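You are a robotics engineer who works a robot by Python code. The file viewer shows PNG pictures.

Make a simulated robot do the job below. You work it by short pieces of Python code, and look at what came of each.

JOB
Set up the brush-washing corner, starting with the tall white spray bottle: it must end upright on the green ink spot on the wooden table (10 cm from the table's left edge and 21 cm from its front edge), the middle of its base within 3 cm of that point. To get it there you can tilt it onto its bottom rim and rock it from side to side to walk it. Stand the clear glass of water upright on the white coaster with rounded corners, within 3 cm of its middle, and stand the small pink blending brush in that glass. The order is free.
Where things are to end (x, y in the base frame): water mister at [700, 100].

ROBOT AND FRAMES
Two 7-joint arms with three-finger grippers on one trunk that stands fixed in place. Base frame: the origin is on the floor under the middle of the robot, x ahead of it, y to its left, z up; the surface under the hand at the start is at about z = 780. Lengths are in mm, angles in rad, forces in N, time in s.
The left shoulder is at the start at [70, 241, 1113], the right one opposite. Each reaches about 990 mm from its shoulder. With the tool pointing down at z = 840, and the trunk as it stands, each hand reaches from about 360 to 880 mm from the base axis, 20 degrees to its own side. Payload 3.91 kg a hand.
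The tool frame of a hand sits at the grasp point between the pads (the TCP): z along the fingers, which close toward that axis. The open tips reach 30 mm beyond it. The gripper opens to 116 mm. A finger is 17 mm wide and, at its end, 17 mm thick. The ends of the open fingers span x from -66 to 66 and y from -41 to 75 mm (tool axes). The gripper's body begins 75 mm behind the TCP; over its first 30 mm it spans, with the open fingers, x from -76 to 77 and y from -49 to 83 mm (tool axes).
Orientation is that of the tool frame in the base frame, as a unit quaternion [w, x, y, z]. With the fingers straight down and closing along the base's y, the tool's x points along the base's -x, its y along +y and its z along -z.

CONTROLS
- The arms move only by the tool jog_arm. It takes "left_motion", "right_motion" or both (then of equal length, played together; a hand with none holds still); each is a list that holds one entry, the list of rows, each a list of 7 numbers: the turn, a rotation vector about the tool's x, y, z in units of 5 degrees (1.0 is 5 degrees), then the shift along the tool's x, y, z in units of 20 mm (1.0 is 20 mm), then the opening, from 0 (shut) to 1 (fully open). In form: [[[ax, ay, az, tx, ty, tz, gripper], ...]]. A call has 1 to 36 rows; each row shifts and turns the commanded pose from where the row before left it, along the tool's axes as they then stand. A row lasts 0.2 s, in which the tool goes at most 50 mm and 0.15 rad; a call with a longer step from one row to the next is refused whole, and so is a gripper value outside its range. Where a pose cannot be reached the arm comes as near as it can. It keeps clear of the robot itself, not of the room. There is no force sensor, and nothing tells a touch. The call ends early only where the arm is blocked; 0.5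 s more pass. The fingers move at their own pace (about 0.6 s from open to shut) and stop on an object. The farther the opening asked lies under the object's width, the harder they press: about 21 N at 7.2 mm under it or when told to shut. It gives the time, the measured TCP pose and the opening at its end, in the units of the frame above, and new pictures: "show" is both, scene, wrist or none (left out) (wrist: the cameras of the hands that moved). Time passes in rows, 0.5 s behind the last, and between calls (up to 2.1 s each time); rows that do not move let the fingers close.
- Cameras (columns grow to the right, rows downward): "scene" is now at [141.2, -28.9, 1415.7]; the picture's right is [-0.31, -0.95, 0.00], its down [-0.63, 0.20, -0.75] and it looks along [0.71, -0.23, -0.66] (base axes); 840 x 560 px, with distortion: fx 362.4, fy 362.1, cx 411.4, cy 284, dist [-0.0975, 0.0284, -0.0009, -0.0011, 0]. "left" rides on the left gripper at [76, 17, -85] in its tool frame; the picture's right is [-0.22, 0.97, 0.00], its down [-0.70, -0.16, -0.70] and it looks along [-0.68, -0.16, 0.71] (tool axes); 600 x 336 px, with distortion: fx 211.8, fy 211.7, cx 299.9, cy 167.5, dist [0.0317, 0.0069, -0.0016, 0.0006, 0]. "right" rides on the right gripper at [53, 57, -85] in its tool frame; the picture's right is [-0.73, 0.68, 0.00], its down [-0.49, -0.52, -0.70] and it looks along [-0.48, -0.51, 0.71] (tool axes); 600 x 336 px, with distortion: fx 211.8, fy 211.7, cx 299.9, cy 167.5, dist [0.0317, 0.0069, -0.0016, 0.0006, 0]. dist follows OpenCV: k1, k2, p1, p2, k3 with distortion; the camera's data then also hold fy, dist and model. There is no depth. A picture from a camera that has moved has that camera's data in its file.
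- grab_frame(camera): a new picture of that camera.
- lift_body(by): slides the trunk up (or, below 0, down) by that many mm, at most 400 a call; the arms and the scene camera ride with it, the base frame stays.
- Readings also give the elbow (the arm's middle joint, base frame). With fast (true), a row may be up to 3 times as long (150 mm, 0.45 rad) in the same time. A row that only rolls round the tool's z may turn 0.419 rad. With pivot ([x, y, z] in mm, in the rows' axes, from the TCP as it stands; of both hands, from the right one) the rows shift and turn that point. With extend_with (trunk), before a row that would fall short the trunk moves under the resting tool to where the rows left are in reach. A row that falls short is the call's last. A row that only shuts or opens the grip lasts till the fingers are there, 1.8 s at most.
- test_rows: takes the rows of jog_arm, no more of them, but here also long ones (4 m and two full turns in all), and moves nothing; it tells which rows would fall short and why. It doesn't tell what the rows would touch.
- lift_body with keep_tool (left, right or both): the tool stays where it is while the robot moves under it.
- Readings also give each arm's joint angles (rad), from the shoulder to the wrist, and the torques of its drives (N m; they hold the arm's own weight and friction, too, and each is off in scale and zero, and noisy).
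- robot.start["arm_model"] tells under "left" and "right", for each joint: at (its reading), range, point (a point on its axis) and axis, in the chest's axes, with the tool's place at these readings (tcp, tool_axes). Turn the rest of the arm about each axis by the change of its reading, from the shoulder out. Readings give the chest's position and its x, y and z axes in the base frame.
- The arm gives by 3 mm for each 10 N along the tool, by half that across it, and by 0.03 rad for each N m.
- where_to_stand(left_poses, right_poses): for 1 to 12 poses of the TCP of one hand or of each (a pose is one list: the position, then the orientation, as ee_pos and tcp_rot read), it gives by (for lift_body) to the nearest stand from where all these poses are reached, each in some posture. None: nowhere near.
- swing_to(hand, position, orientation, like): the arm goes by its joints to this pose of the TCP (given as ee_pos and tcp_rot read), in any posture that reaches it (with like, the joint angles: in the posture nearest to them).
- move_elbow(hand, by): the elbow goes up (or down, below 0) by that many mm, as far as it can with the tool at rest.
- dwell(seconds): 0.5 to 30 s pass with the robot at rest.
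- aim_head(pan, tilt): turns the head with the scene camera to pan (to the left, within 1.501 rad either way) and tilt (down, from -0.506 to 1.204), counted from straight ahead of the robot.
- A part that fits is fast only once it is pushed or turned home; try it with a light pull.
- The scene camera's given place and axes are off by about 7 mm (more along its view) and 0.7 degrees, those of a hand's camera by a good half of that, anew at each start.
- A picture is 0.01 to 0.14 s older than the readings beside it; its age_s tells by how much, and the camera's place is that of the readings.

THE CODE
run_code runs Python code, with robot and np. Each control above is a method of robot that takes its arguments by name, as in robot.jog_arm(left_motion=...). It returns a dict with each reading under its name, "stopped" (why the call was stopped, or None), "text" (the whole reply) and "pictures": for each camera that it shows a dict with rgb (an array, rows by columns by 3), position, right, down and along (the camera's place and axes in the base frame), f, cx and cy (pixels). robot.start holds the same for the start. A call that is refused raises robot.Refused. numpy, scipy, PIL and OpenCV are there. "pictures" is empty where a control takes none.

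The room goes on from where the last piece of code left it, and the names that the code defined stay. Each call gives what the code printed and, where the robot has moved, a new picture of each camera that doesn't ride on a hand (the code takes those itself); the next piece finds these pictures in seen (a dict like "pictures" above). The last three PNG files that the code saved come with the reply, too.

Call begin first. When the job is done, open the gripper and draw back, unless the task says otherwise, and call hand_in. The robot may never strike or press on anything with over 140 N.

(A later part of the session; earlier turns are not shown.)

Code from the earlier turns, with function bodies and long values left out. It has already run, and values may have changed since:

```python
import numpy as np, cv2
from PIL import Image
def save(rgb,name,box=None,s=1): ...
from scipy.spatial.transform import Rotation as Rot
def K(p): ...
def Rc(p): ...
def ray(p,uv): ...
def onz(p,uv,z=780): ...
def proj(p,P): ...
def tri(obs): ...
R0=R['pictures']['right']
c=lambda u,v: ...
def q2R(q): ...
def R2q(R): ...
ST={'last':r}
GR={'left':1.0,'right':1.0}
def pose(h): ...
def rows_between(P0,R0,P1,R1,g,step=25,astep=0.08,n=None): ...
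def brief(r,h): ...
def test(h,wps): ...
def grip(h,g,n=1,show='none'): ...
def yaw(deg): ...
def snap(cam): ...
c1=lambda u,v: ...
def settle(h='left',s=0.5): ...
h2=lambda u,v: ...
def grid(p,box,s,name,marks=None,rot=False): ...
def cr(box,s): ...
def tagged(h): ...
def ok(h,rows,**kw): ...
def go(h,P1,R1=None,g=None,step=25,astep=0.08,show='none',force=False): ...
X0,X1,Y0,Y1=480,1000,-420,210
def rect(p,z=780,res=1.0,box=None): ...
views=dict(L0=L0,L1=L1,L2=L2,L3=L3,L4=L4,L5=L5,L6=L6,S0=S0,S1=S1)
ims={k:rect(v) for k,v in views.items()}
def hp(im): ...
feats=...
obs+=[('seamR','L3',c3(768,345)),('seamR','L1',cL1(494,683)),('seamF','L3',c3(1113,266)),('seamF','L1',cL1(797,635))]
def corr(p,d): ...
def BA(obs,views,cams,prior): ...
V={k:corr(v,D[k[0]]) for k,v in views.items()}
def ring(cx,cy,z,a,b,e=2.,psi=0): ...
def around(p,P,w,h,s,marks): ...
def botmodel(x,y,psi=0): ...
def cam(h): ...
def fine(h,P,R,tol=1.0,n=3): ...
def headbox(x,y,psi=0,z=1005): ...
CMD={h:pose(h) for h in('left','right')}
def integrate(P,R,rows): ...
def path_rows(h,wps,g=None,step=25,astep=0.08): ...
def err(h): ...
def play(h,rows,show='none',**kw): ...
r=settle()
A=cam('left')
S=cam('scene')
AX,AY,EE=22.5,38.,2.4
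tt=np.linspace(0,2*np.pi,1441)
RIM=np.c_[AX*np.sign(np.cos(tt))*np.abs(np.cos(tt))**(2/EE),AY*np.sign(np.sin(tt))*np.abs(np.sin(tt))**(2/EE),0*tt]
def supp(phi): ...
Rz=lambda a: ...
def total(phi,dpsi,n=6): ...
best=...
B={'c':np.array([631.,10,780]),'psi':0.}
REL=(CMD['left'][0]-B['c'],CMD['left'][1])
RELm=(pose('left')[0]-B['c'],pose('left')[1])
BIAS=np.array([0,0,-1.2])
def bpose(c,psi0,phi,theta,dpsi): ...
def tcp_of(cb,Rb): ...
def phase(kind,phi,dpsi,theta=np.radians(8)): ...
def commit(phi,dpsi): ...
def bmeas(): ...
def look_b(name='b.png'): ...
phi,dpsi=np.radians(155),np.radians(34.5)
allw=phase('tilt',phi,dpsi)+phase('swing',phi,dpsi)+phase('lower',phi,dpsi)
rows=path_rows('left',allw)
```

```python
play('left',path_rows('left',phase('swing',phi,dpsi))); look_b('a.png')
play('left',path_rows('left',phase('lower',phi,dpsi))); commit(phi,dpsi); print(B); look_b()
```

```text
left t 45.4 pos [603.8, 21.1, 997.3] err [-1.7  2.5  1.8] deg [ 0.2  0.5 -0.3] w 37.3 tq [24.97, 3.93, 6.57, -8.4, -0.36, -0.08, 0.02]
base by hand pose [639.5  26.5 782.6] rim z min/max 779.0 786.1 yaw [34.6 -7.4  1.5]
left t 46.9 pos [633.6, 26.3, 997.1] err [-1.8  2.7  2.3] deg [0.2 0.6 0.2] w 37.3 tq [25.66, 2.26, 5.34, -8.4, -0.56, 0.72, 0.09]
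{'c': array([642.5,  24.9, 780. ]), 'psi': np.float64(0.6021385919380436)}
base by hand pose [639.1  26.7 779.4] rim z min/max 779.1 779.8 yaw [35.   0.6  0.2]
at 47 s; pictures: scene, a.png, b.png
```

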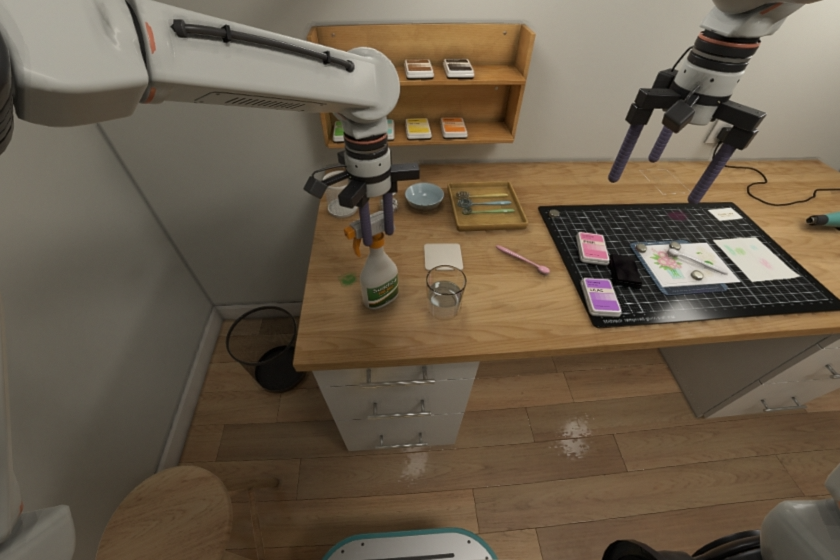

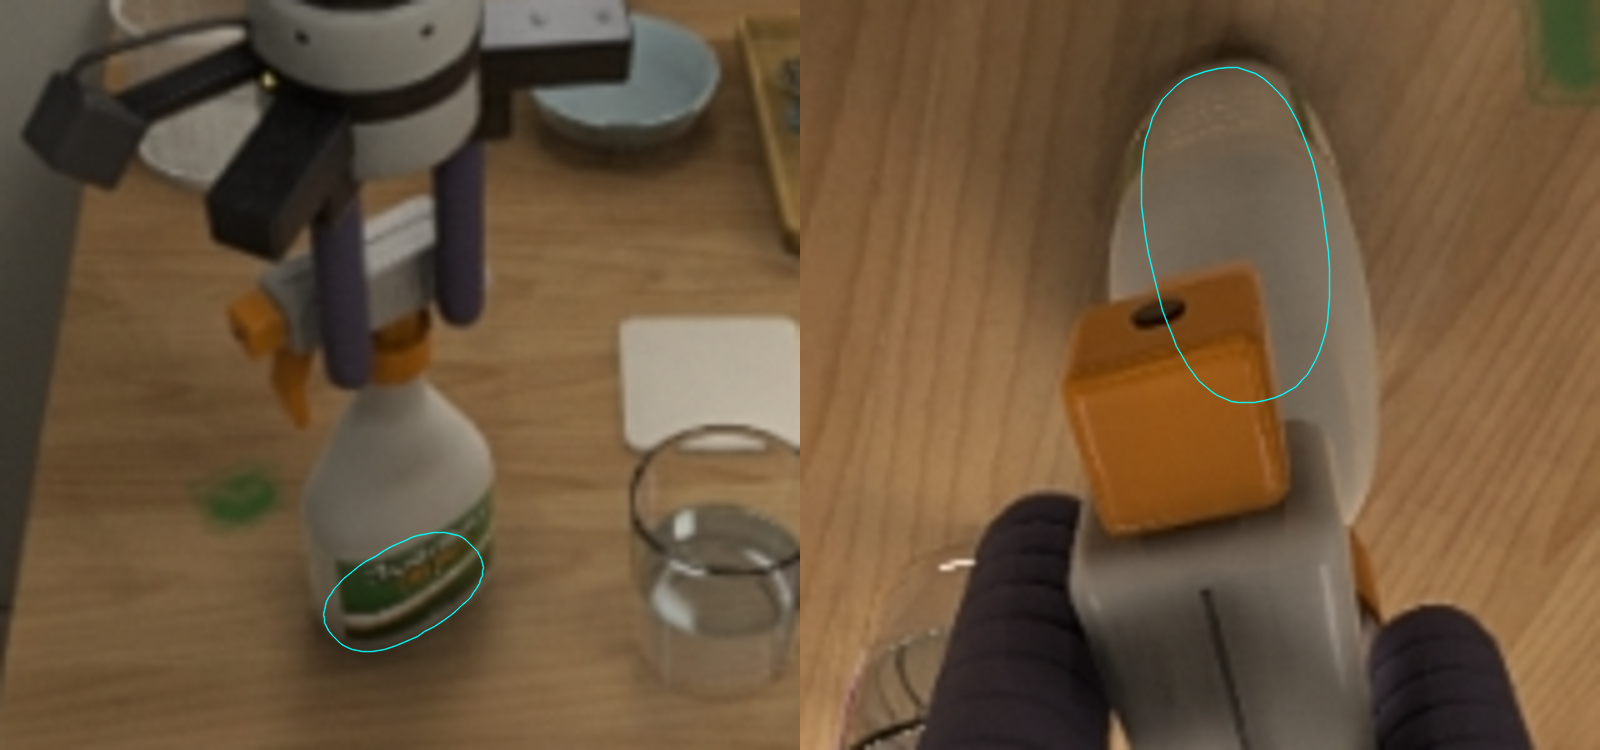

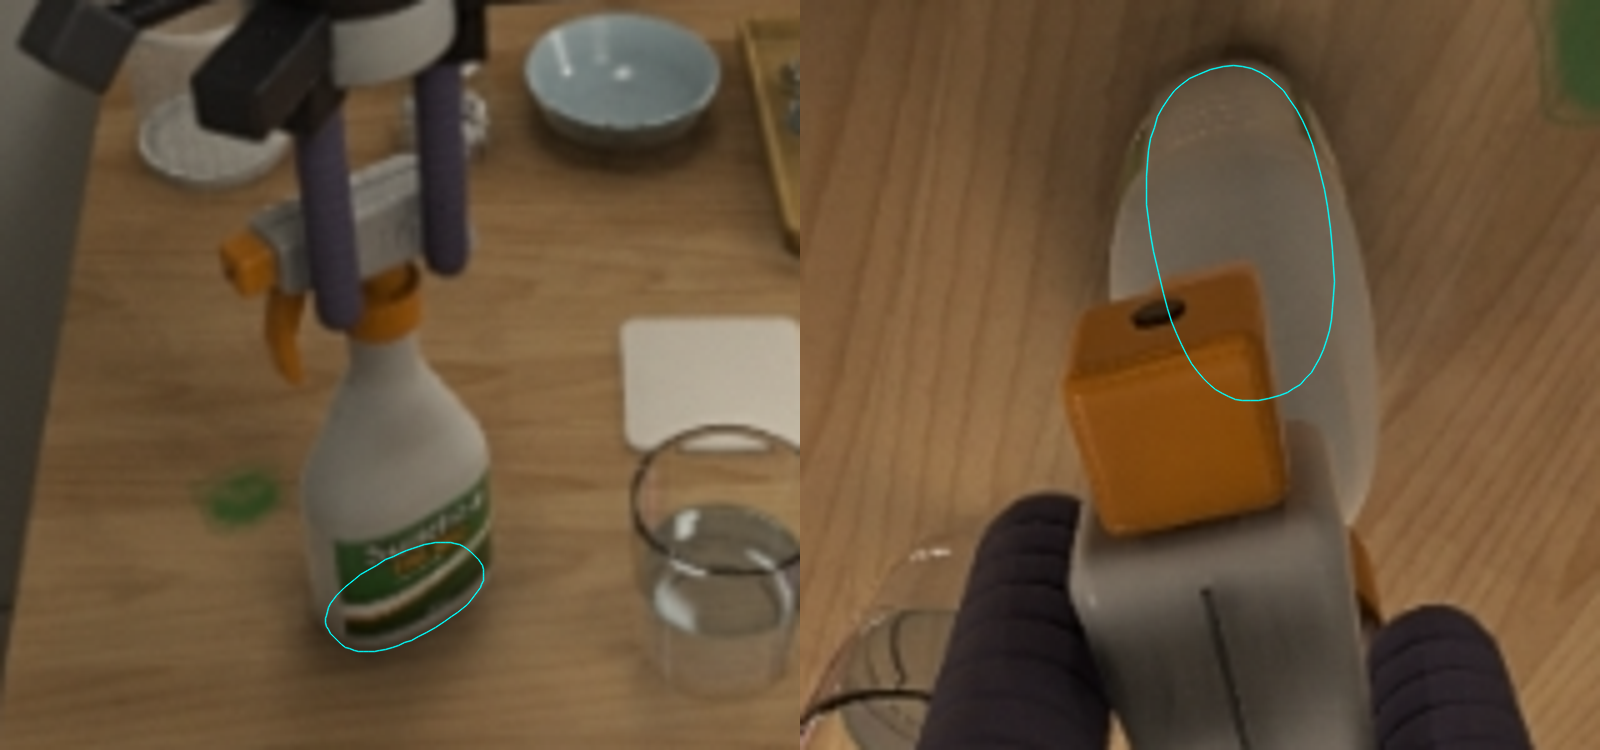

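```python
def step(phi,dpsi):
    ws=[phase(k,phi,dpsi) for k in('tilt','swing','lower')]
    assert ok('left',path_rows('left',sum(ws,[])))
    for w in ws:
        play('left',path_rows('left',w)); cb,Rb,rim=bmeas(); print('   base',cb,'rim z',rim[:,2].min().round(1),rim[:,2].max().round(1))
    commit(phi,dpsi); print(B)
step(phi+np.pi,-dpsi); look_b('a.png')
step(phi,dpsi); look_b()
```

```text
left t 48.3 pos [664.6, 30.8, 1000.0] err [-0.7  2.2  2.5] deg [0.3 0.5 0.1] w 37.3 tq [30.56, 3.86, 6.7, -8.6, -0.26, 0.44, -0.06]
   base [640.2  26.7 783.7] rim z 779.5 787.9
left t 50.8 pos [674.5, 32.2, 1000.4] err [-0.5  2.3  2.9] deg [-0.2  0.1 -0.1] w 37.3 tq [30.39, 2.88, 7.67, -7.47, -0.03, -0.16, -0.03]
   base [652.6  39.6 783.9] rim z 780.1 787.7
left t 52.2 pos [647.9, 45.2, 997.3] err [0.5 2.5 2.5] deg [-0.1 -0.2 -0.3] w 37.3 tq [27.02, 2.08, 7.67, -5.28, -0.03, -0.01, -0.12]
   base [654.9  40.3 779.7] rim z 779.6 779.8
{'c': array([654. ,  39.7, 780. ]), 'psi': np.float64(0.0)}
base by hand pose [654.9  40.3 779.7] rim z min/max 779.6 779.8 yaw [-0.  -0.2 -0.1]
left t 53.9 pos [620.5, 57.0, 997.0] err [0.5 1.5 1.5] deg [-0.2 -0.1 -0.2] w 37.3 tq [26.48, 1.61, 8.28, -5.68, 0.07, -0.2, -0.01]
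   base [654.2  38.9 782.6] rim z 778.7 786.6
left t 56.1 pos [627.5, 50.0, 997.7] err [-1.   1.7  2.2] deg [ 0.1  0.3 -0.2] w 37.3 tq [25.57, 2.59, 5.42, -7.32, -0.18, 0.32, 0.04]
   base [663.9  55.  783.1] rim z 779.4 786.8
left t 57.5 pos [656.3, 56.7, 997.2] err [-2.1  3.4  2.4] deg [ 0.1 -0.1  0.2] w 37.3 tq [25.72, 1.96, 6.08, -7.35, -0.36, 0.27, 0.03]
   base [664.1  56.8 779.6] rim z 779.6 779.7
{'c': array([665.5,  54.6, 780. ]), 'psi': np.float64(0.6021385919380436)}
base by hand pose [664.1  56.8 779.6] rim z min/max 779.6 779.7 yaw [35.  -0.1  0.1]
at 57 s; pictures: scene, a.png, b.png
```

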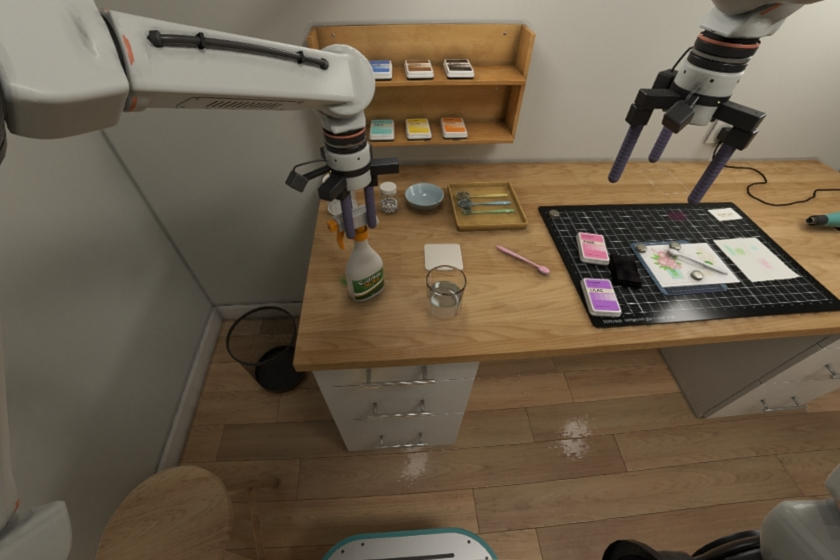

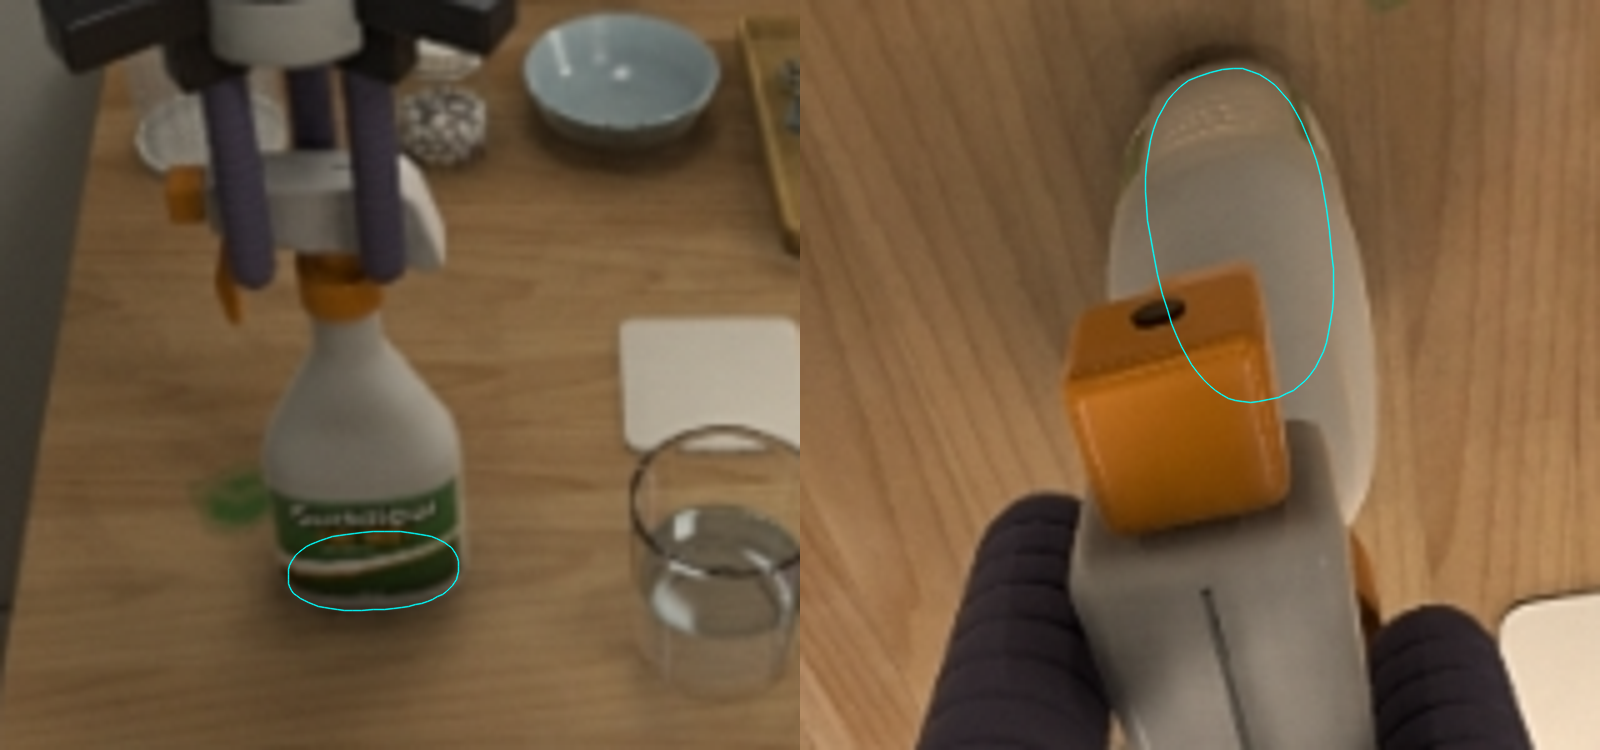

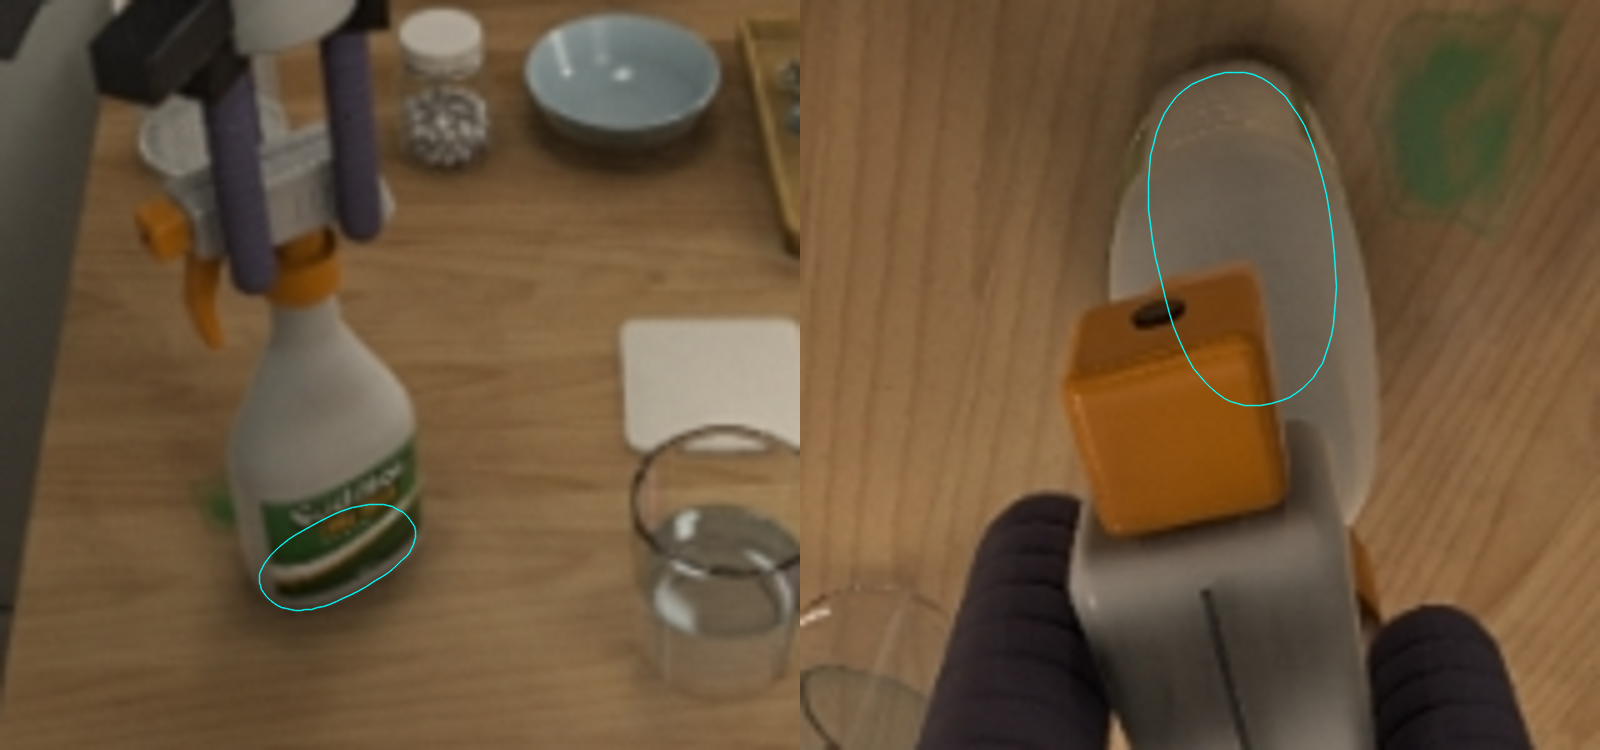

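```python
step(phi+np.pi,-dpsi); step(phi,dpsi); look_b('a.png')
step(phi+np.pi,-dpsi); look_b()
```

```text
left t 59.1 pos [686.7, 62.8, 1000.2] err [-1.6  4.5  2.7] deg [-0.2  0.3  0.1] w 37.3 tq [31.4, 2.35, 7.07, -7.52, -0.04, 0.24, 0.05]
   base [663.3  56.7 783.8] rim z 779.9 787.8
left t 61.3 pos [698.9, 63.2, 999.5] err [0.9 3.6 2. ] deg [-0.1  0.3  0. ] w 37.3 tq [30.75, 2.8, 6.62, -7.02, -0.27, 0.21, -0.03]
   base [676.4  71.3 783.1] rim z 779.2 787.0
left t 62.8 pos [671.2, 75.2, 997.0] err [0.8 2.8 2.2] deg [-0.1 -0.2  0. ] w 37.3 tq [27.85, 1.56, 7.67, -5.24, 0.0, 0.11, -0.06]
   base [678.2  70.3 779.4] rim z 779.3 779.5
{'c': array([677. ,  69.4, 780. ]), 'psi': np.float64(0.0)}
left t 64.5 pos [642.3, 87.4, 996.5] err [-0.7  2.2  1. ] deg [-0.3 -0.5  0.2] w 37.3 tq [25.66, 0.46, 9.27, -5.15, 0.09, -0.07, -0.02]
   base [677.5  69.1 782.4] rim z 778.3 786.5
left t 66.7 pos [650.7, 82.8, 996.9] err [-0.8  4.7  1.4] deg [-0.1  0.3 -0.2] w 37.3 tq [25.72, 1.7, 6.17, -6.52, -0.37, 0.1, 0.02]
   base [687.1  86.9 782.3] rim z 778.6 786.0
left t 68.2 pos [677.8, 86.7, 998.2] err [-3.6  3.7  3.4] deg [ 0.  -0.   0.1] w 37.3 tq [26.68, 1.62, 6.79, -8.23, -0.49, 0.47, -0.05]
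   base [685.4  86.4 780.6] rim z 780.6 780.6
{'c': array([688.5,  84.3, 780. ]), 'psi': np.float64(0.6021385919380436)}
base by hand pose [685.4  86.4 780.6] rim z min/max 780.6 780.6 yaw [34.9  0.  -0. ]
left t 69.9 pos [710.0, 91.3, 999.4] err [-1.3  3.2  1.9] deg [ 0.3  0.3 -0.4] w 37.3 tq [31.44, 2.36, 6.24, -8.55, -0.09, 0.55, 0.0]
   base [686.6  87.2 783. ] rim z 778.9 787.0
left t 72.0 pos [721.1, 93.8, 999.9] err [0.2 4.5 2.4] deg [-0.4  0.1  0.1] w 37.3 tq [32.15, 1.03, 6.87, -5.76, -0.2, 0.09, 0.03]
   base [699.2 100.6 783.4] rim z 779.7 787.1
left t 73.7 pos [693.3, 106.6, 995.9] err [-0.1  4.4  1.1] deg [-0.2 -0.4  0. ] w 37.3 tq [26.51, 0.63, 6.26, -5.5, -0.3, -0.29, -0.06]
   base [701.  101.1 778.4] rim z 778.1 778.6
{'c': array([700. ,  99.2, 780. ]), 'psi': np.float64(0.0)}
base by hand pose [701.  101.1 778.4] rim z min/max 778.1 778.6 yaw [ 0.3 -0.4 -0.2]
at 74 s; pictures: scene, a.png, b.png
```

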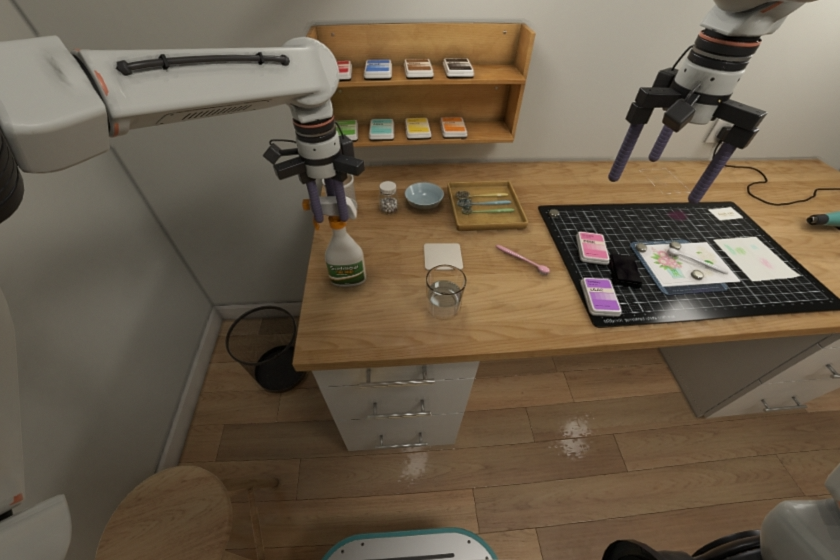

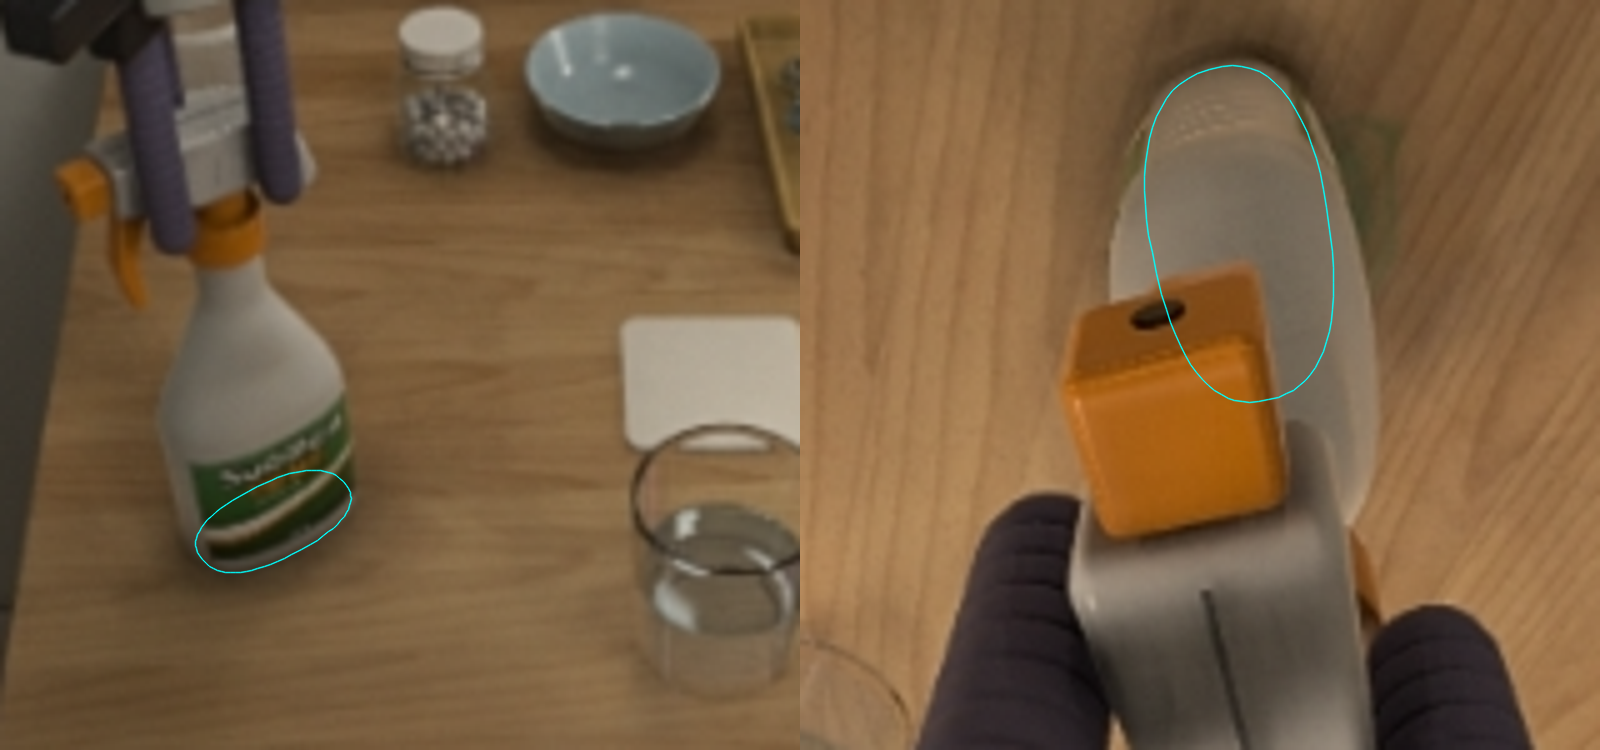

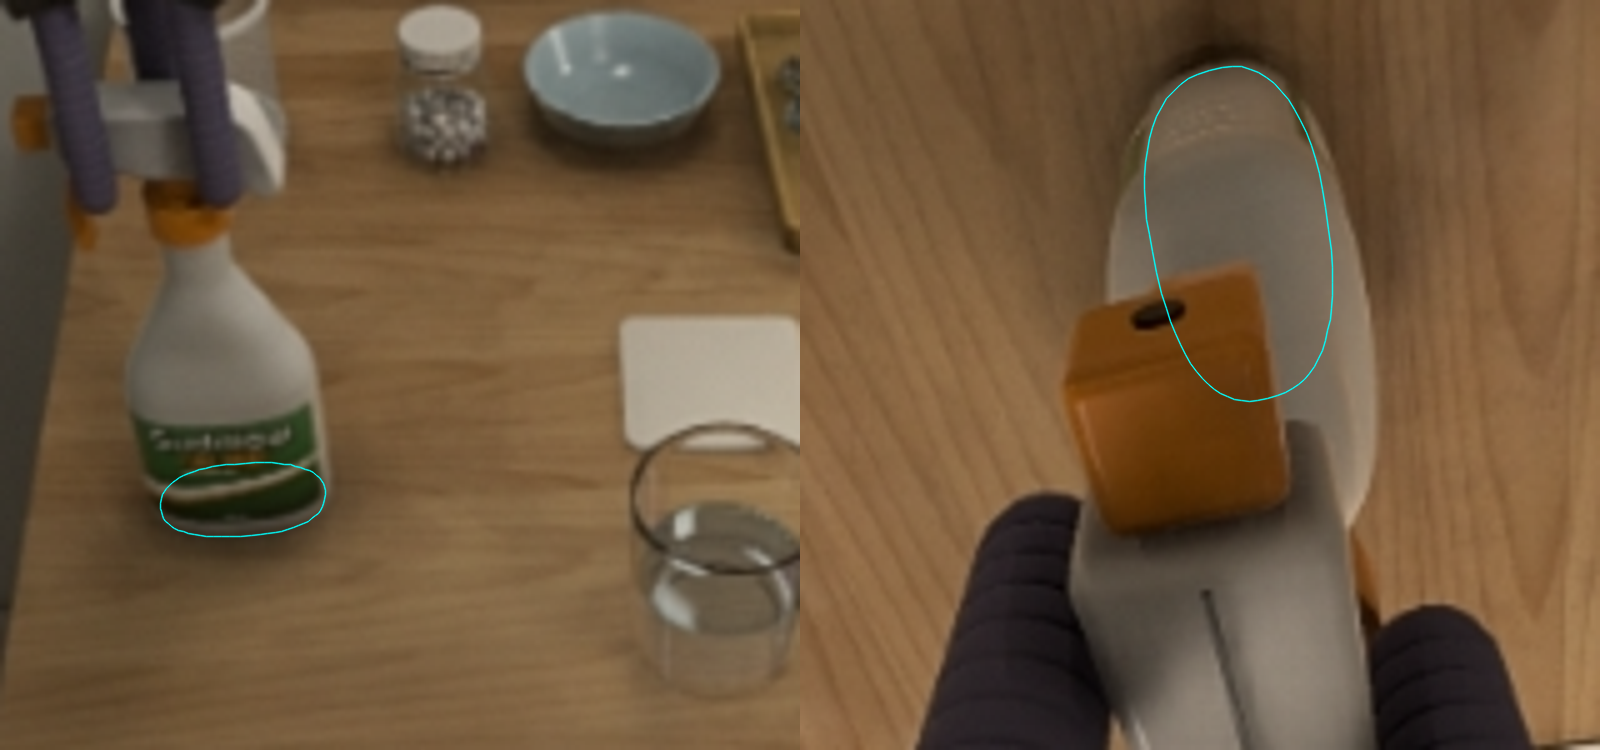

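```python
play('left',[[0,0,0,0,0,0,g] for g in (.27,.31,.35,.4,.5,.6,.7,.7)]); GR['left']=.7
P,R=CMD['left']; go('left',P+[0,0,100],R,step=12)
go('left',[600,40,1100],yaw(-20),g=1.0); settle()
L7=cam('left'); S=cam('scene')
M=botmodel(700,100)
a=around(L7,[700,100,880],180,180,4,M); b=around(S,[700,100,880],180,180,4,M)
Image.fromarray(np.hstack([a,b])).save('a.png')
# fit the glass rim: darkest circle in 3D over several views
from scipy.ndimage import map_coordinates
from scipy.optimize import minimize
def ridge(p,s):
    g=np.log(cv2.cvtColor(p['rgb'],cv2.COLOR_RGB2GRAY).astype('f4')+5); return cv2.GaussianBlur(g,(0,0),s)-cv2.GaussianBlur(g,(0,0),s*2.5+1)
def fit_rim(ps,x0):
    x=np.array(x0,float)
    for s in (2.5,1.5,.7):
        Hs=[ridge(p,s) for p in ps]
        def f(x):
            C=ring(x[0],x[1],x[2],x[3],x[3]); return sum(np.clip(map_coordinates(h,proj(p,C)[:,::-1].T,order=1),-.3,.1).mean() for p,h in zip(ps,Hs))
        x=minimize(f,x,method='Nelder-Mead',options=dict(initial_simplex=np.vstack([x,x+np.eye(4)*s]))).x
    return x
G=fit_rim([V[k] for k in('L3','L4','L5','L6','S1')],[607,-106,875,39]); print(G)
M=[ring(G[0],G[1],G[2],G[3],G[3]),ring(G[0],G[1],780,33,33),ring(G[0],G[1],830,35,35)]
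T=[around(V[k],[G[0],G[1],830],100,100,6,M) for k in ('L1','L3','L4','L6','S0','S1')]
Image.fromarray(np.vstack([np.hstack(T[:3]),np.hstack(T[3:])])).save('b.png')
```

```text
left t 76.0 pos [693.2, 106.5, 992.7] err [-0.2  4.3 -2.1] deg [-0.  -0.2  0. ] w 81.6 tq [33.11, 1.48, 9.82, -7.04, -0.08, 0.01, 0.08]
left t 78.2 pos [693.2, 106.7, 1092.9] err [-0.2  4.5 -1.9] deg [-0.  -0.2  0. ] w 81.2 tq [31.0, 1.7, 9.61, -7.81, -0.04, -0.01, -0.07]
left t 81.9 pos [600.0, 44.5, 1097.1] err [ 0.   4.5 -2.9] deg [0.  0.  0.1] w 116.1 tq [25.53, 4.25, 5.65, -10.3, 0.18, -0.09, -0.06]
left t 82.4 pos [599.9, 44.3, 1097.1] x [-0.939  0.343 -0.002] z [ 0.002 -0.    -1.   ] w 116.1 stopped None
[ 605.1 -106.8  872.    38.3]
at 82 s; pictures: scene, a.png, b.png
```

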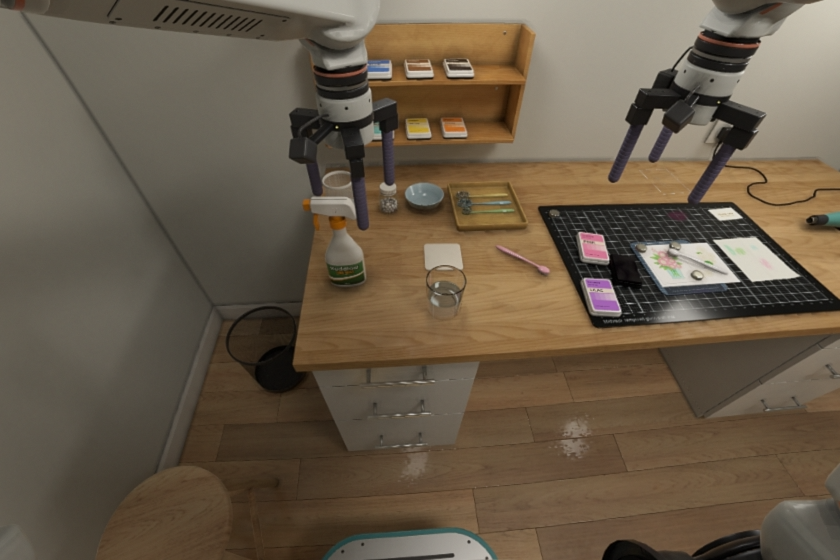

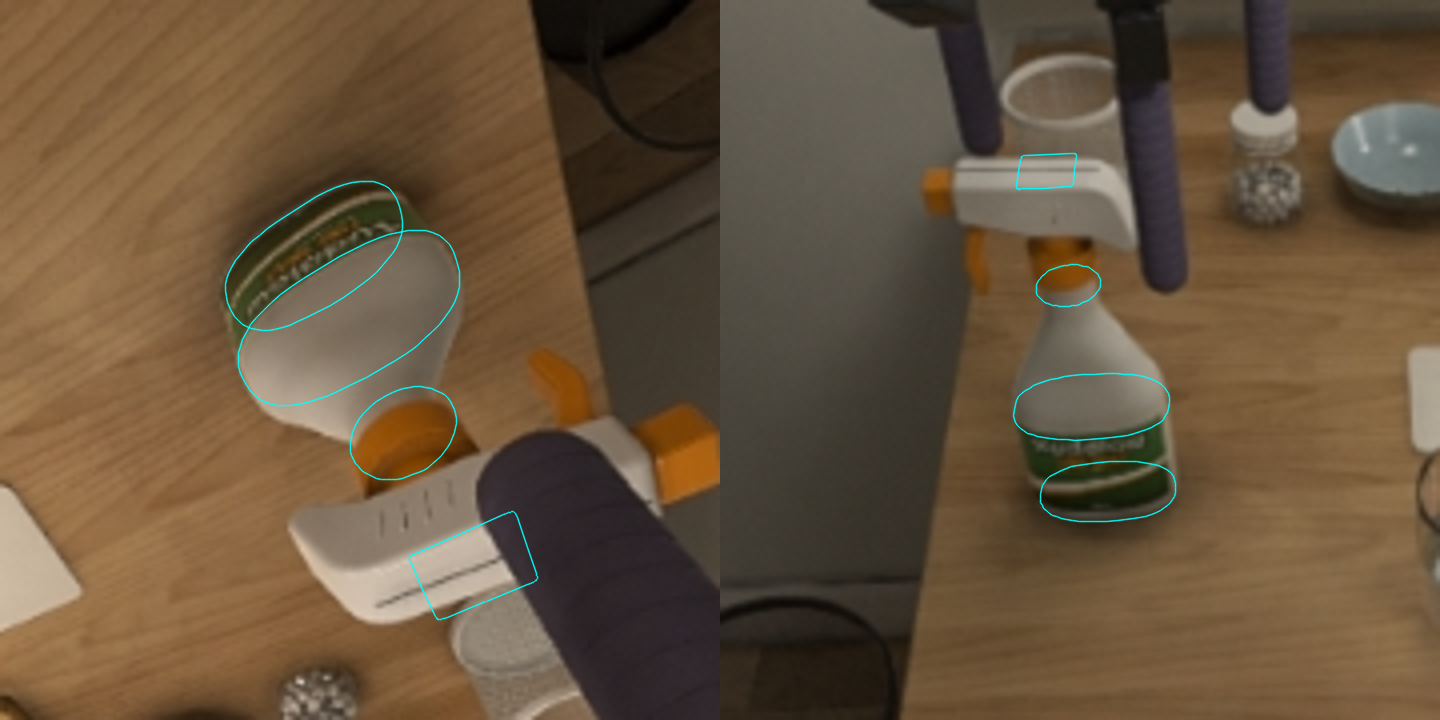

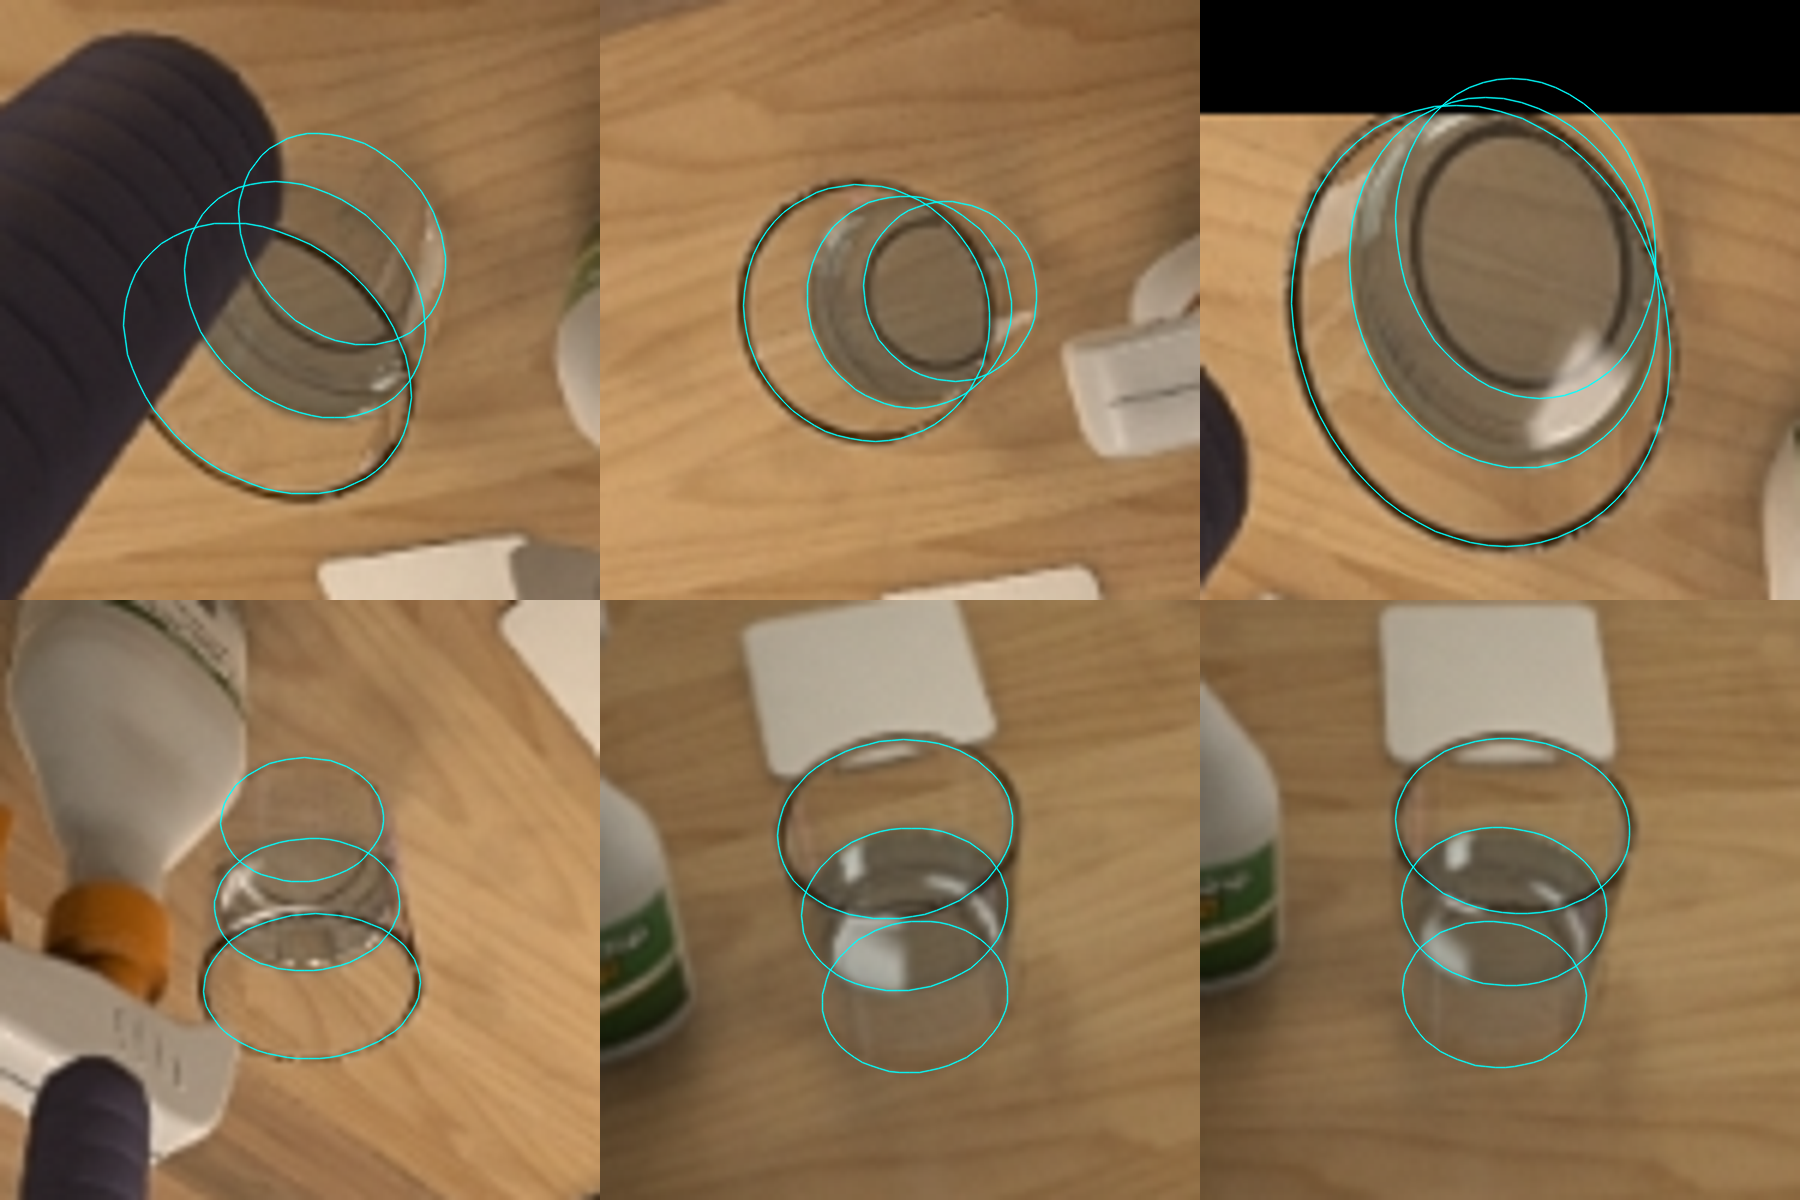

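```python
CMD['left']=pose('left')
go('left',[560,250,1150],yaw(-35))
CMD['right']=pose('right')
RV={}
for k,(P,yw) in dict(R1=([600,-330,1020],0),R2=([620,-200,1020],45),R3=([720,-330,980],-30),R4=([800,-330,980],-80),R5=([800,-200,1000],-136)).items():
    go('right',P,yaw(yw)); r=settle('right'); print(r['right_joint angles']); RV[k]=snap('right')
ims.update({k:rect(v) for k,v in RV.items()}); ims['R0']=rect(R0); RV['R0']=R0
Image.fromarray(np.vstack([np.hstack([ims[k] for k in kk]) for kk in (('R0','R1','R2'),('R3','R4','R5'))])).save('a.png')
```

```text
left t 84.7 pos [558.3, 249.3, 1151.3] err [-1.7 -0.7  1.3] deg [-0.1 -0.2  0.4] w 116.1 tq [21.42, -3.17, 7.88, -8.92, 0.18, 0.04, 0.07]
right t 87.1 pos [598.3, -328.0, 1021.9] err [-1.7  2.   1.9] deg [0. 0. 0.] w 115.9 tq [18.74, -2.01, -3.39, -12.08, -0.27, 0.0, 0.28]
right t 87.6 pos [598.4, -327.8, 1022.0] x [-1.  0.  0.] z [ 0.  0. -1.] w 115.9 stopped None
[2.702, 0.021, -0.192, 1.71, 0.396, -1.168, 0.096]
right t 90.1 pos [617.5, -199.0, 1022.9] err [-2.5  1.   2.9] deg [-0.2  0.3  0.3] w 115.9 tq [19.47, 1.44, -0.63, -12.72, -0.13, -0.03, 0.3]
right t 90.6 pos [617.8, -198.7, 1022.8] x [-0.707 -0.707  0.005] z [-0.002 -0.005 -1.   ] w 115.9 stopped None
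[2.667, 0.019, 0.117, 1.656, 0.239, -1.19, -0.318]
right t 94.4 pos [716.9, -329.8, 980.1] err [-3.1  0.2  0.1] deg [ 0.1 -0.1  0.1] w 115.9 tq [25.24, -2.18, -5.6, -12.66, -0.26, -0.01, 0.32]
right t 94.9 pos [717.3, -329.6, 979.9] x [-0.868  0.497  0.   ] z [ 0.  0. -1.] w 115.9 stopped None
[2.344, -0.012, -0.246, 1.246, 0.574, -1.316, 0.634]
right t 98.2 pos [799.0, -329.4, 981.6] err [-1.   0.6  1.6] deg [-0.2  0.1 -0.2] w 115.9 tq [27.86, -0.85, -5.29, -14.25, -0.24, -0.13, 0.3]
right t 98.7 pos [799.4, -329.1, 981.8] x [-0.17   0.985 -0.004] z [-0.001 -0.004 -1.   ] w 115.9 stopped None
[2.046, 0.005, -0.332, 0.702, 0.787, -1.642, 1.672]
right t 102.3 pos [798.9, -199.5, 999.8] err [-1.1  0.5 -0.2] deg [-0.3  0.   0.2] w 115.9 tq [28.64, 4.1, -7.77, -12.35, -0.29, -0.02, 0.26]
right t 102.8 pos [798.9, -199.6, 999.9] x [ 0.717  0.697 -0.003] z [-0.    -0.004 -1.   ] w 115.9 stopped None
[2.073, -0.213, -0.401, 0.733, 0.965, -1.682, 2.784]
at 103 s; pictures: scene, a.png
```

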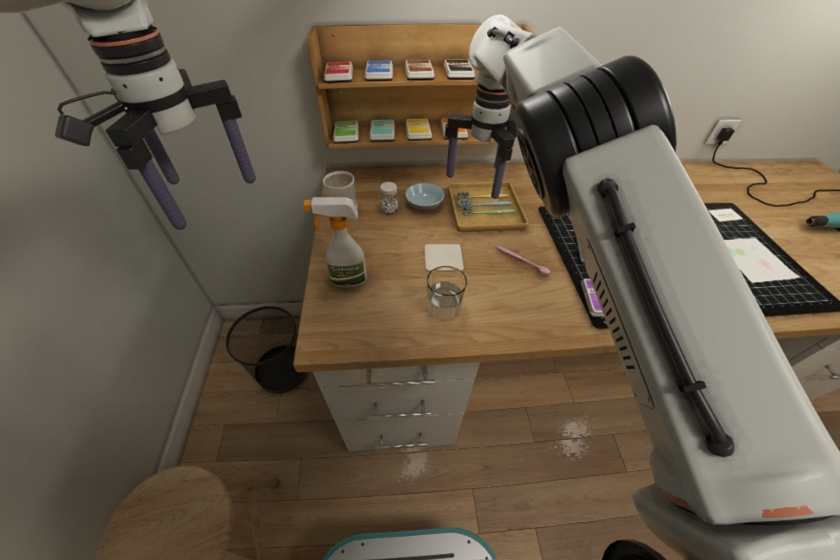

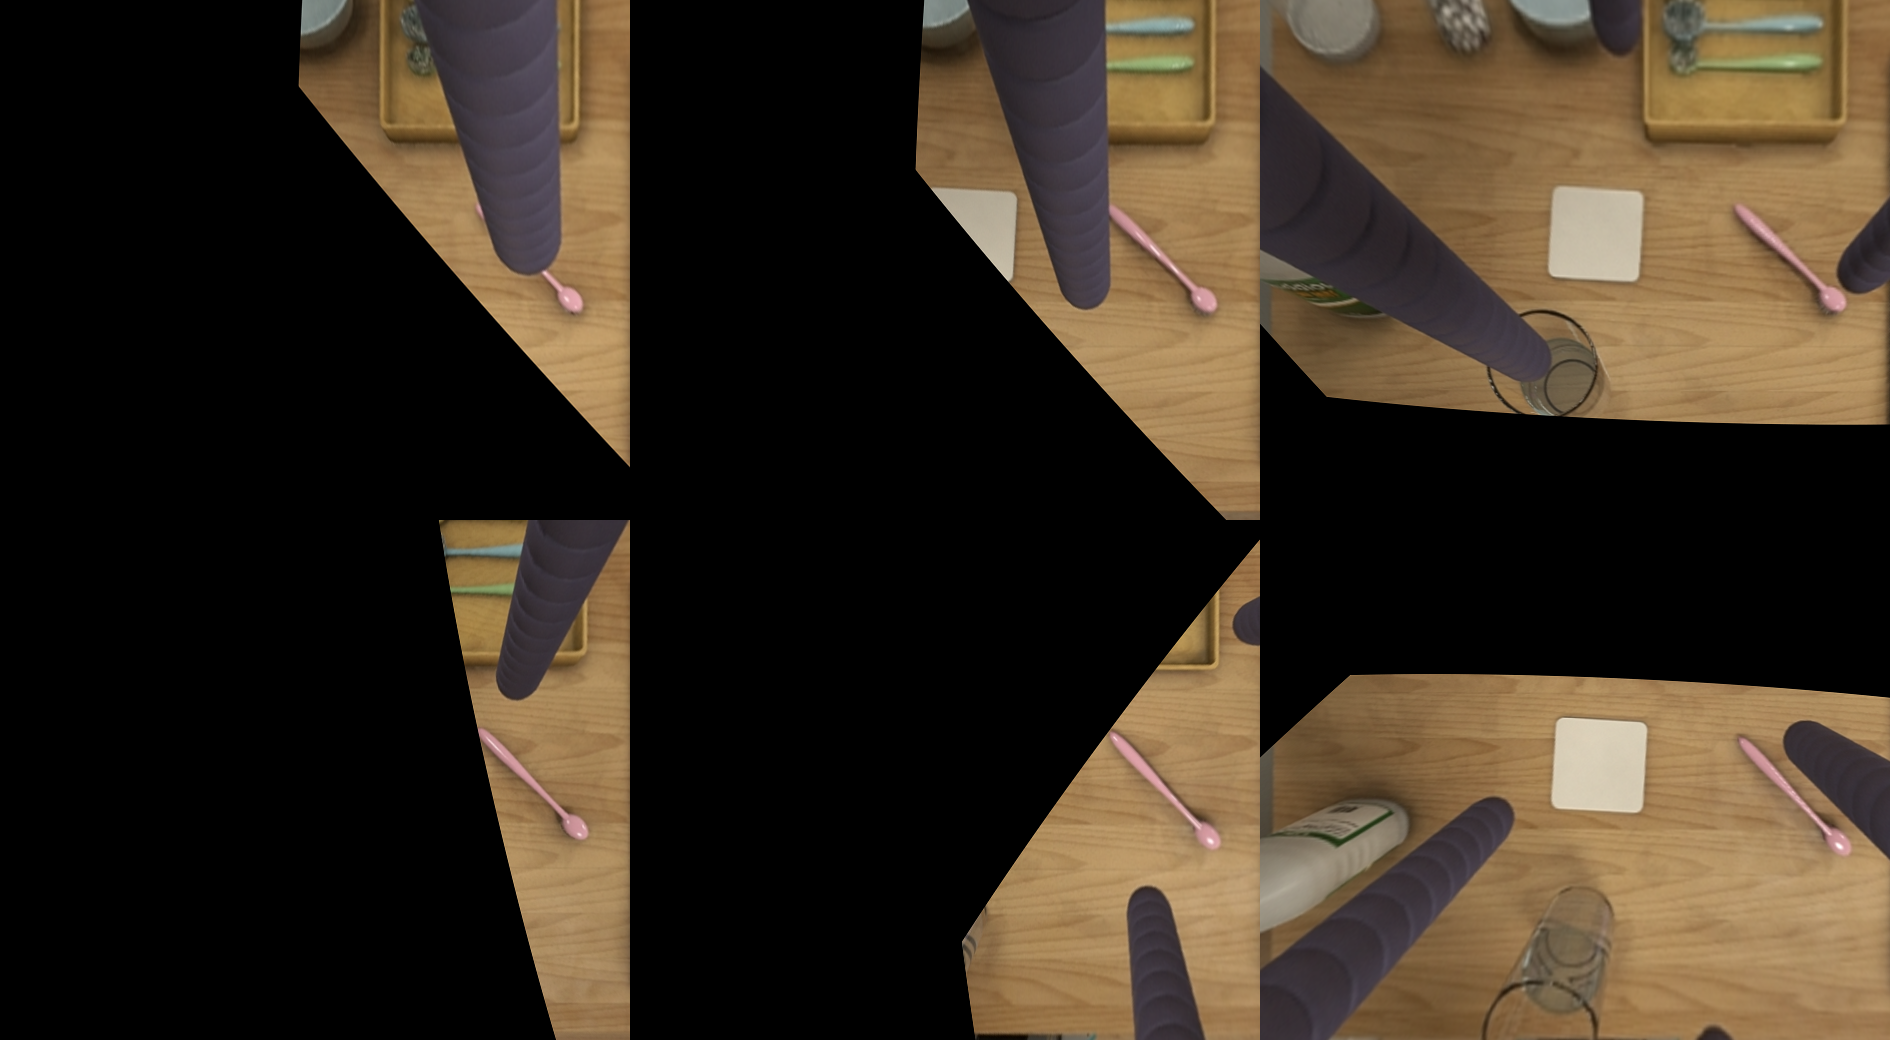

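```python
views.update(RV)
H={k:cv2.cvtColor(v,cv2.COLOR_RGB2LAB).astype('f4') for k,v in ims.items()}
more={'cFL':['R2','R5'],'cFR':['R1','R2','R5'],'cNR':['R2','R5'],'cNL':['R2','R5'],'btail':['R2','R5'],'bhead':['R0','R1','R2','R3','R4','R5'],'gbrush':['R1','R2']}
obs2=list(obs)
for n,vs in more.items():
    (x,y),s,ref,_=feats[n]
    i,j=int(X1-x),int(Y1-y); T=H[ref][i-s:i+s+1,j-s:j+s+1]; out=[]
    for k in vs:
        m=22; A=H[k][i-s-m:i+s+m+1,j-s-m:j+s+m+1]
        C=cv2.matchTemplate(A,T,cv2.TM_CCOEFF_NORMED); a,b=np.unravel_index(C.argmax(),C.shape)
        if min(a,b)==0 or a==C.shape[0]-1 or b==C.shape[1]-1: continue
        da=.5*(C[a-1,b]-C[a+1,b])/(C[a-1,b]-2*C[a,b]+C[a+1,b]); db=.5*(C[a,b-1]-C[a,b+1])/(C[a,b-1]-2*C[a,b]+C[a,b+1])
        P=np.array([x-(a+da-m),y-(b+db-m),780]); out.append(f'{k}:{P[0]:.1f},{P[1]:.1f}({C.max():.2f})')
        if C.max()>.8: obs2.append((n,k,proj(views[k],P)[0]))
    print(n,*out)
D2,Pn,res=BA(obs2,views,['L','S','R'],lambda P:[(P['cFL'][2]-P[k][2])/.5 for k in('cFR','cNR','cNL')]+list((P['spot']-[700,100,780])/[2,2,1]))
with np.printoptions(precision=4): print(D2)
print(Pn); print(np.sqrt((res**2).mean()),np.abs(res).max())
D={'L':D2['L'],'S':D2['S'],'Rr':D2['R']}
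V={k:corr(v,D2[k[0]]) for k,v in views.items()}
G=fit_rim([V[k] for k in('L3','L4','L5','L6','S1','R2','R5')],G); print(G)
COA=np.mean([Pn[k] for k in('cFL','cFR','cNL','cNR')],0); print(COA)
go('right',[660,-200,1020],yaw(-30),step=30,astep=.1)
go('right',[605,-107,960],yaw(45),step=20,astep=.1); settle('right')
A=cam('right'); grid(A,(0,0,600,336),2,'a.png',[ring(*G[:3],G[3],G[3]),ring(G[0],G[1],780,34,34)]);
```

```text
cFL R2:810.3,-80.3(0.94) R5:798.9,-83.9(0.93)
cFR R1:806.4,-172.7(0.97) R2:807.3,-169.6(0.98) R5:796.2,-173.2(0.96)
cNR R2:721.7,-166.9(0.99) R5:710.6,-170.8(0.97)
cNL R2:723.8,-79.0(0.97) R5:712.1,-82.3(0.97)
btail R2:788.5,-271.3(0.97) R5:773.7,-274.8(0.68)
bhead R0:700.7,-358.5(0.82) R1:701.5,-362.5(0.92) R2:701.2,-361.2(0.85) R3:693.3,-364.3(0.90) R4:682.5,-366.6(0.71) R5:677.2,-367.4(0.75)
gbrush R1:936.9,-351.5(0.90) R2:938.3,-349.8(0.92)
{'L': array([-2.569 , -3.3219, -3.2723,  0.0011,  0.0014, -0.0084]), 'S': array([ 2.125 ,  2.1064, -2.4238, -0.0044,  0.0123,  0.0081]), 'R': array([-2.5795, -0.5711, -2.5926,  0.0061,  0.0033, -0.0031])}
{'bhead': array([ 690.9, -356.3,  793. ]), 'btail': array([ 782.2, -271.7,  783.4]), 'cFL': array([802.9, -82.5, 782.8]), 'cFR': array([ 800.6, -170.8,  782.6]), 'cNL': array([716.9, -81.3, 782.9]), 'cNR': array([ 715.6, -168.6,  782.7]), 'gbrush': array([ 921.3, -345.3,  789.2]), 'seamF': array([ 631. ,   48.9, 1007.6]), 'seamR': array([ 631.3,  -15.8, 1005. ]), 'spot': array([699.3, 101.4, 780. ])}
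0.2810022267900679 1.02517899107346
[ 604.7 -107.9  871.    38.5]
[ 759.  -125.8  782.8]
right t 107.6 pos [659.9, -198.8, 1021.6] err [-0.1  1.2  1.6] deg [-0.1 -0.1 -0.4] w 115.9 tq [21.32, 5.53, -4.9, -13.45, -0.16, -0.07, 0.32]
right t 110.8 pos [603.1, -105.5, 961.6] err [-1.9  1.5  1.6] deg [-0.1  0.2  0. ] w 115.9 tq [20.29, 7.06, 0.5, -11.32, -0.22, -0.04, 0.31]
right t 111.3 pos [603.3, -106.0, 961.6] x [-0.708 -0.706  0.003] z [-0.004  0.    -1.   ] w 115.9 stopped None
at 111 s; pictures: scene, a.png
```

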